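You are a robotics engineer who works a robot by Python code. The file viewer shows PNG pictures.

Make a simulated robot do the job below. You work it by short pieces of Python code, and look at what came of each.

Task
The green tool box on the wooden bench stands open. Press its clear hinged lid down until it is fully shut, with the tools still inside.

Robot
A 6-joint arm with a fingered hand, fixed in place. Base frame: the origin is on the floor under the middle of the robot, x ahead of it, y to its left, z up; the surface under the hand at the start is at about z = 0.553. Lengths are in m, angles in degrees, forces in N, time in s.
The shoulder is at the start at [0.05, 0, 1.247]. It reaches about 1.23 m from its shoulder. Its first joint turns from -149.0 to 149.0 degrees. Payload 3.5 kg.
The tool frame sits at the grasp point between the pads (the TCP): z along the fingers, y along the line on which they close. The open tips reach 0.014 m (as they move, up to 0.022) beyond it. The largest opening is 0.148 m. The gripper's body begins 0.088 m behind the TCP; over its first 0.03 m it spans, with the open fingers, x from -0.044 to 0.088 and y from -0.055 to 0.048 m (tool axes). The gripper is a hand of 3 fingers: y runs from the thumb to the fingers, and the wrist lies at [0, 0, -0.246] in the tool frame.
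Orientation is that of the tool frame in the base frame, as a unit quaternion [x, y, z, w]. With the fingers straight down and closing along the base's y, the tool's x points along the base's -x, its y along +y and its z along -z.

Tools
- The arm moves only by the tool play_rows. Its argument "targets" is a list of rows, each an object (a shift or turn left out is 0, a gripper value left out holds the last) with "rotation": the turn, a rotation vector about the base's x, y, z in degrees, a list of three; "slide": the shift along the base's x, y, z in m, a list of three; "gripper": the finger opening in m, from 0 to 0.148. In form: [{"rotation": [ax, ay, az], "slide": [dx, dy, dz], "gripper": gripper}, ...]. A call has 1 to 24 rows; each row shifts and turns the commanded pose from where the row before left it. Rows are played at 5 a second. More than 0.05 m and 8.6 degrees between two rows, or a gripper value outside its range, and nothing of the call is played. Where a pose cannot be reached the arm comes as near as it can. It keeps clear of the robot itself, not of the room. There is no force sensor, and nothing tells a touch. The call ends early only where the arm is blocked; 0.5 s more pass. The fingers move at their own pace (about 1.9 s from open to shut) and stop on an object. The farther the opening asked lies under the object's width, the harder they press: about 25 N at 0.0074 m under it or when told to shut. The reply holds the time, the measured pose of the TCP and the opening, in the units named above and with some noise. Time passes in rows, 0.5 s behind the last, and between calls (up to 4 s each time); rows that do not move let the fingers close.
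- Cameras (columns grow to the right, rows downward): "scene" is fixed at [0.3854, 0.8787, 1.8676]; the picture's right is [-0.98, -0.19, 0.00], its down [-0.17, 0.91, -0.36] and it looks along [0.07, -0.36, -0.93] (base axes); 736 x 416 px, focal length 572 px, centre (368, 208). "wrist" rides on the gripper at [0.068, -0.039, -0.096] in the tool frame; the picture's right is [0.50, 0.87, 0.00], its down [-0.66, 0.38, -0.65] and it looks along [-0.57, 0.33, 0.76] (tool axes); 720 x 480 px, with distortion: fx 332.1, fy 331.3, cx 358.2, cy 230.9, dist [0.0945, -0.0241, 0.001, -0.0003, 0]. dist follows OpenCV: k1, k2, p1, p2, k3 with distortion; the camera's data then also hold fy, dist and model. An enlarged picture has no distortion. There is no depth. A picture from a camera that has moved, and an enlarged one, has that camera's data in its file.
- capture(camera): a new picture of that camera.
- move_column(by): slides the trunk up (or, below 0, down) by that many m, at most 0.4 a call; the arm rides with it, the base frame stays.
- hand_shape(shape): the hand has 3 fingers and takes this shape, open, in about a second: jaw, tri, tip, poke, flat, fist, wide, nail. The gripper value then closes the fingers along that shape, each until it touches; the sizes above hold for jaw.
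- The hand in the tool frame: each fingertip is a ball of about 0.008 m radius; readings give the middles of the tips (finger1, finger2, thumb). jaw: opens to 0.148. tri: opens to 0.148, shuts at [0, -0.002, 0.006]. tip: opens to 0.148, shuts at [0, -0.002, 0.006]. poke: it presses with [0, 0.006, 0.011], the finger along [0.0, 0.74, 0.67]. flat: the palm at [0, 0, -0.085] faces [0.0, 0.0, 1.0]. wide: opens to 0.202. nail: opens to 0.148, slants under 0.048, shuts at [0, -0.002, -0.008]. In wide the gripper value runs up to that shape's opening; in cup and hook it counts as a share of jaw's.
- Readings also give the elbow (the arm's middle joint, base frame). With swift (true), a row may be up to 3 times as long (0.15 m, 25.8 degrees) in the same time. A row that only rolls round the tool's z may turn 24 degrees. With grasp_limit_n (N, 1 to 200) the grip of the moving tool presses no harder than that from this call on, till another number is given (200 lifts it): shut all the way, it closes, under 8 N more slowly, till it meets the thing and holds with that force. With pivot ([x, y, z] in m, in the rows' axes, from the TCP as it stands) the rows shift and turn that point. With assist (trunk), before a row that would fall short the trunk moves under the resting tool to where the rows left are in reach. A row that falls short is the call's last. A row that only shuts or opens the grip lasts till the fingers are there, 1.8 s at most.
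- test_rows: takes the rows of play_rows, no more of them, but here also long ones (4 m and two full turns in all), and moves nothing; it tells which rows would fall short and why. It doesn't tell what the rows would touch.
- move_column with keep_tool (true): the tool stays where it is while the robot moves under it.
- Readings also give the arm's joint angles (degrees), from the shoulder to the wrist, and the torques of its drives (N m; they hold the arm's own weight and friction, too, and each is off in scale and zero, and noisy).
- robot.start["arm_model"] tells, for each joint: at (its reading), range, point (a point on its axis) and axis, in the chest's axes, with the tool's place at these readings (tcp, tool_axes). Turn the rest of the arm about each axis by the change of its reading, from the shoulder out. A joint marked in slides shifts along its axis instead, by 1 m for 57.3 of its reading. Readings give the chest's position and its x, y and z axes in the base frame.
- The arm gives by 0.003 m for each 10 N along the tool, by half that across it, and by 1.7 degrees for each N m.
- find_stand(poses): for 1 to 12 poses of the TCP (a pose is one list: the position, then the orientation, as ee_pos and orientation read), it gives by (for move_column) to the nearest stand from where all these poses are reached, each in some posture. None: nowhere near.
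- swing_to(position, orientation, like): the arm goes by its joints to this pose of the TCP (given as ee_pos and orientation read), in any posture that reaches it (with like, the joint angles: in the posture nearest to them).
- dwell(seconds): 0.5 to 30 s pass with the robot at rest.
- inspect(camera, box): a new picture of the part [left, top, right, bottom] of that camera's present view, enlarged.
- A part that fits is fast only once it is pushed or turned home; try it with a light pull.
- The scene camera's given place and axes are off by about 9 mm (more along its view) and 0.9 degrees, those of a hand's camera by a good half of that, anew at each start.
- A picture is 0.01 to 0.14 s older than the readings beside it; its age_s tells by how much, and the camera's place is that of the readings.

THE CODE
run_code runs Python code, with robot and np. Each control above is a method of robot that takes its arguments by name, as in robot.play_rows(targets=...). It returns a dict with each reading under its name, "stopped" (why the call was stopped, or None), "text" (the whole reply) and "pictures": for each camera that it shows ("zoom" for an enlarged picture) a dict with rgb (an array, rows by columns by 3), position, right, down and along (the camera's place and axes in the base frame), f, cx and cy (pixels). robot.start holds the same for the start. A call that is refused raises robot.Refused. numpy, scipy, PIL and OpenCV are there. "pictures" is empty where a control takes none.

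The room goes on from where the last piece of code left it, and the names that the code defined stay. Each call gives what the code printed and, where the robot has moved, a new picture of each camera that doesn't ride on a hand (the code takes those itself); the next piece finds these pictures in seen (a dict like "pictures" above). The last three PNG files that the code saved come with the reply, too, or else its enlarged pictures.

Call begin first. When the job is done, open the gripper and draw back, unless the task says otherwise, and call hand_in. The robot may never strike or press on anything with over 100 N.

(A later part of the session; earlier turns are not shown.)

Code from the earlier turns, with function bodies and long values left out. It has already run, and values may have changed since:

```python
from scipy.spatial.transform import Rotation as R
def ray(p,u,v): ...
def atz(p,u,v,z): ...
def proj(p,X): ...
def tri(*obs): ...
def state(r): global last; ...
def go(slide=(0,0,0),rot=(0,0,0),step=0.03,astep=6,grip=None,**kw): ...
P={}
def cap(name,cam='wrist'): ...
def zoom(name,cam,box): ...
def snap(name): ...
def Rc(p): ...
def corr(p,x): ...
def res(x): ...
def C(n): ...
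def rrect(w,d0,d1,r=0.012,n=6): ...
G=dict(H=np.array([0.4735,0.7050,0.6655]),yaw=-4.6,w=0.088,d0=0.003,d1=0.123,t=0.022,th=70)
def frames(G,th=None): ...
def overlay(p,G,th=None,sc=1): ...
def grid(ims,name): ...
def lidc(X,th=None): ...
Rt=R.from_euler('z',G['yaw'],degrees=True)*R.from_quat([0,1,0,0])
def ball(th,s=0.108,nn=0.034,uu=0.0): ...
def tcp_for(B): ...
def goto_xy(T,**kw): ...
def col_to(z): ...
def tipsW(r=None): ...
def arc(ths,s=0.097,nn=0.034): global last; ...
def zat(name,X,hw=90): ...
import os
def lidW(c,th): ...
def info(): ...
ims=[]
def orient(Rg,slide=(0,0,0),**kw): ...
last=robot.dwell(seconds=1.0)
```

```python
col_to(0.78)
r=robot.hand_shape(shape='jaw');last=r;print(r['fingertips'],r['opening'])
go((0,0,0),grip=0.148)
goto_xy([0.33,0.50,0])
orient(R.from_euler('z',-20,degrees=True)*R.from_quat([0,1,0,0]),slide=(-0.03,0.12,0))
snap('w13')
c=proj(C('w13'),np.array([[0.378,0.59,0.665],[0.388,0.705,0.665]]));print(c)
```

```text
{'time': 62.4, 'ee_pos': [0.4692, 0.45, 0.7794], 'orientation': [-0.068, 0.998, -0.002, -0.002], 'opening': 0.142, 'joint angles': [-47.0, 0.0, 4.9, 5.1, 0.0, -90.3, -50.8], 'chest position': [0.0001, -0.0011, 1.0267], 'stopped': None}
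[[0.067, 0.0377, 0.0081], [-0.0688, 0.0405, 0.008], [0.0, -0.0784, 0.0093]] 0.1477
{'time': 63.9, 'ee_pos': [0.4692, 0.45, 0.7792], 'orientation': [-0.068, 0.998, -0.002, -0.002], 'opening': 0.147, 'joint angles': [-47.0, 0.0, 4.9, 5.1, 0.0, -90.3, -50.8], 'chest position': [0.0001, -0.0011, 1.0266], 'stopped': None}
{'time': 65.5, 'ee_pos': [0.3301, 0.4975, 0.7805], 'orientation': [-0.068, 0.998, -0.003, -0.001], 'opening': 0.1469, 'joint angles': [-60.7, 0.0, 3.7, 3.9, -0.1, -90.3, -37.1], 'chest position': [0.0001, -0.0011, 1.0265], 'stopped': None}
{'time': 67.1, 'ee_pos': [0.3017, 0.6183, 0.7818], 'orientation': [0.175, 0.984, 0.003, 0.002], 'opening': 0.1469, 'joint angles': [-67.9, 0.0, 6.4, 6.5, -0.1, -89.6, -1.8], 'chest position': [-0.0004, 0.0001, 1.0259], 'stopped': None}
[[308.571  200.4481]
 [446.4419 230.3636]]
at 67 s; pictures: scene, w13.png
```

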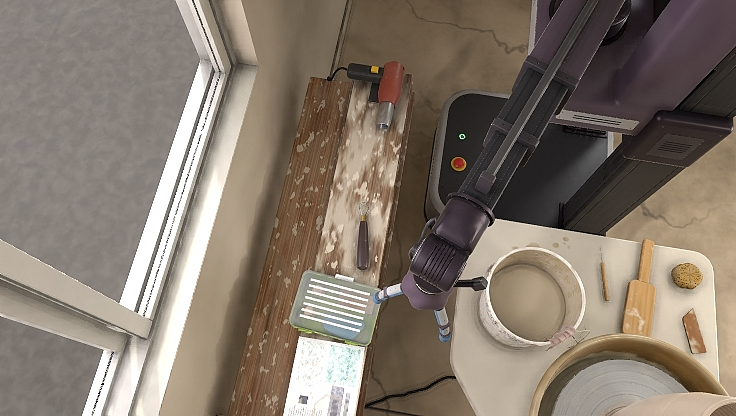

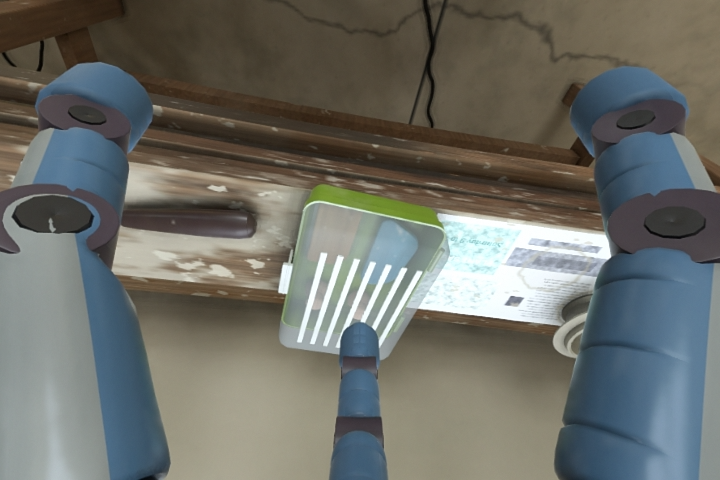

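```python
zoom('z13a','wrist',[290,170,460,280])
zoom('z13b','wrist',[295,175,385,235])
zoom('z13c','wrist',[370,190,460,250])
grid([P['z13a']['rgb'],overlay(C('w13'),G,0),P['z13b']['rgb'],P['z13c']['rgb']],'ov.png')
for n in ['z13a','z13b','z13c']: os.remove(n+'.png')
```

```text
at 67 s; pictures: ov.png
```

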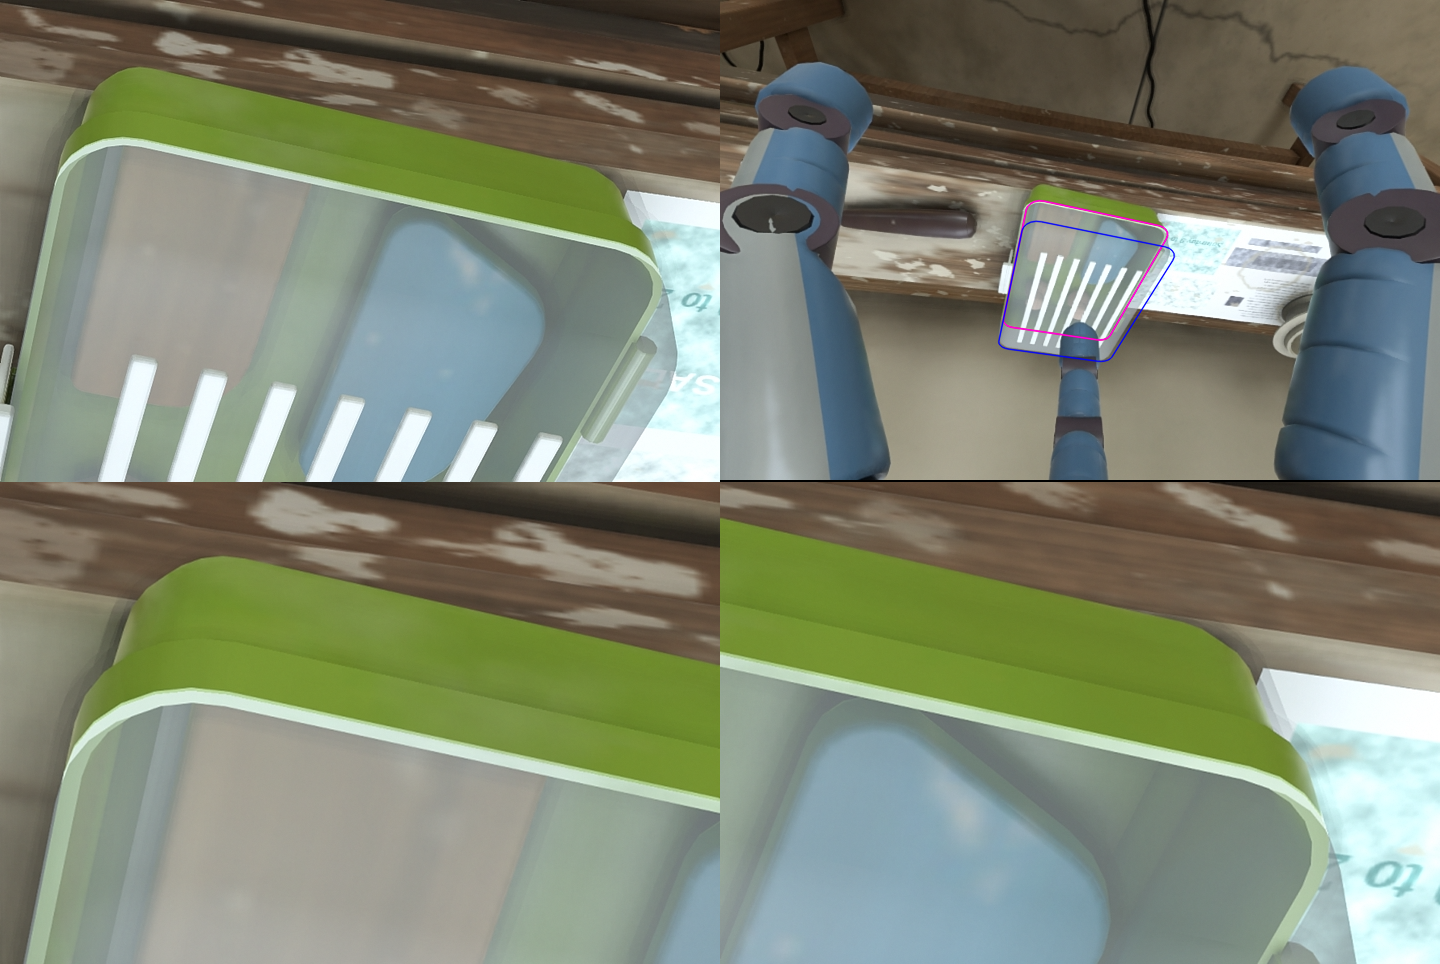

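```python
col_to(1.0)
orient(R.from_euler('z',60,degrees=True)*R.from_quat([0,1,0,0]),slide=(0.21,-0.26,0))
last=robot.dwell(seconds=2)
snap('w14')
zoom('ze','scene',[270,260,400,370]);zoom('zw','wrist',[300,175,480,335])
grid([P['zs']['rgb'],P['ze']['rgb'],P['za']['rgb'],P['zw']['rgb']],'ov.png')
for n in ['ze','zw']: os.remove(n+'.png')
```

```text
{'time': 70.0, 'ee_pos': [0.3007, 0.619, 0.9976], 'orientation': [0.175, 0.985, 0.003, 0.002], 'opening': 0.1469, 'joint angles': [-67.9, 0.0, 6.4, 6.5, 0.0, -89.6, -2.0], 'chest position': [-0.0003, -0.0001, 1.2444], 'stopped': None}
{'time': 73.4, 'ee_pos': [0.5108, 0.3581, 0.9998], 'orientation': [-0.499, 0.866, 0.003, 0.0], 'opening': 0.1469, 'joint angles': [-37.7, 0.0, 4.0, 4.2, 0.3, -90.0, -112.2], 'chest position': [-0.0003, -0.0001, 1.2446], 'stopped': None}
at 75 s; pictures: scene, w14.png, ov.png
```

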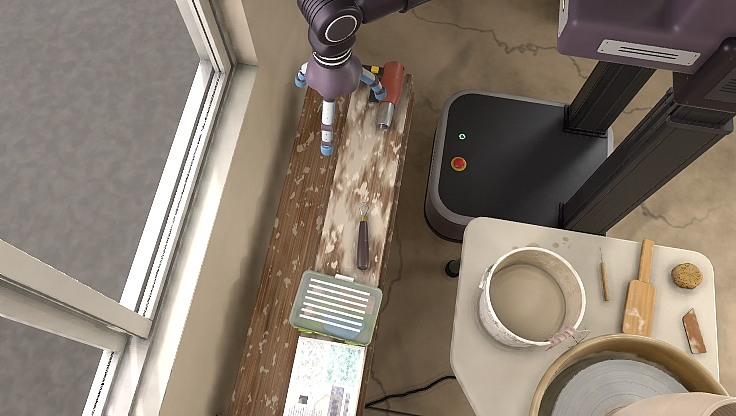

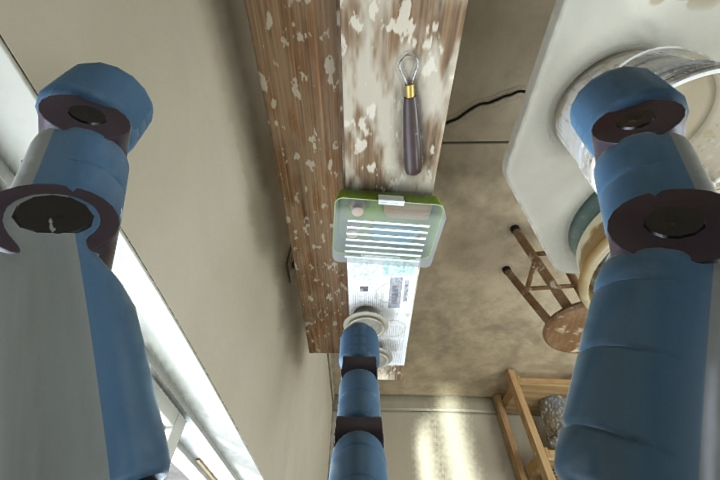

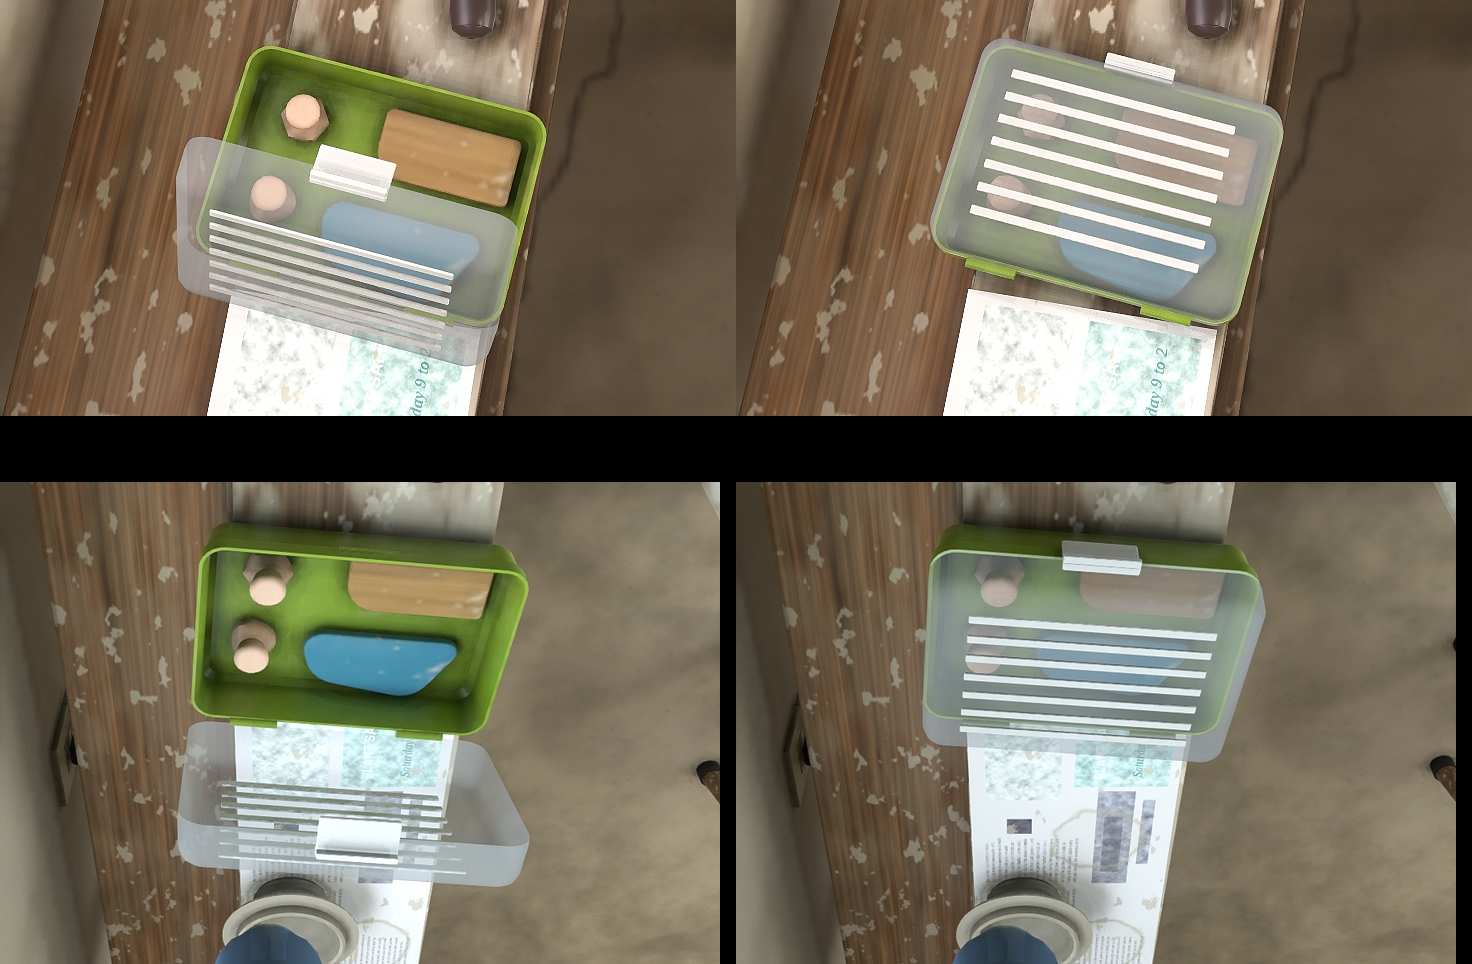

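Request:
hand_in()

```text
Handed in.
```

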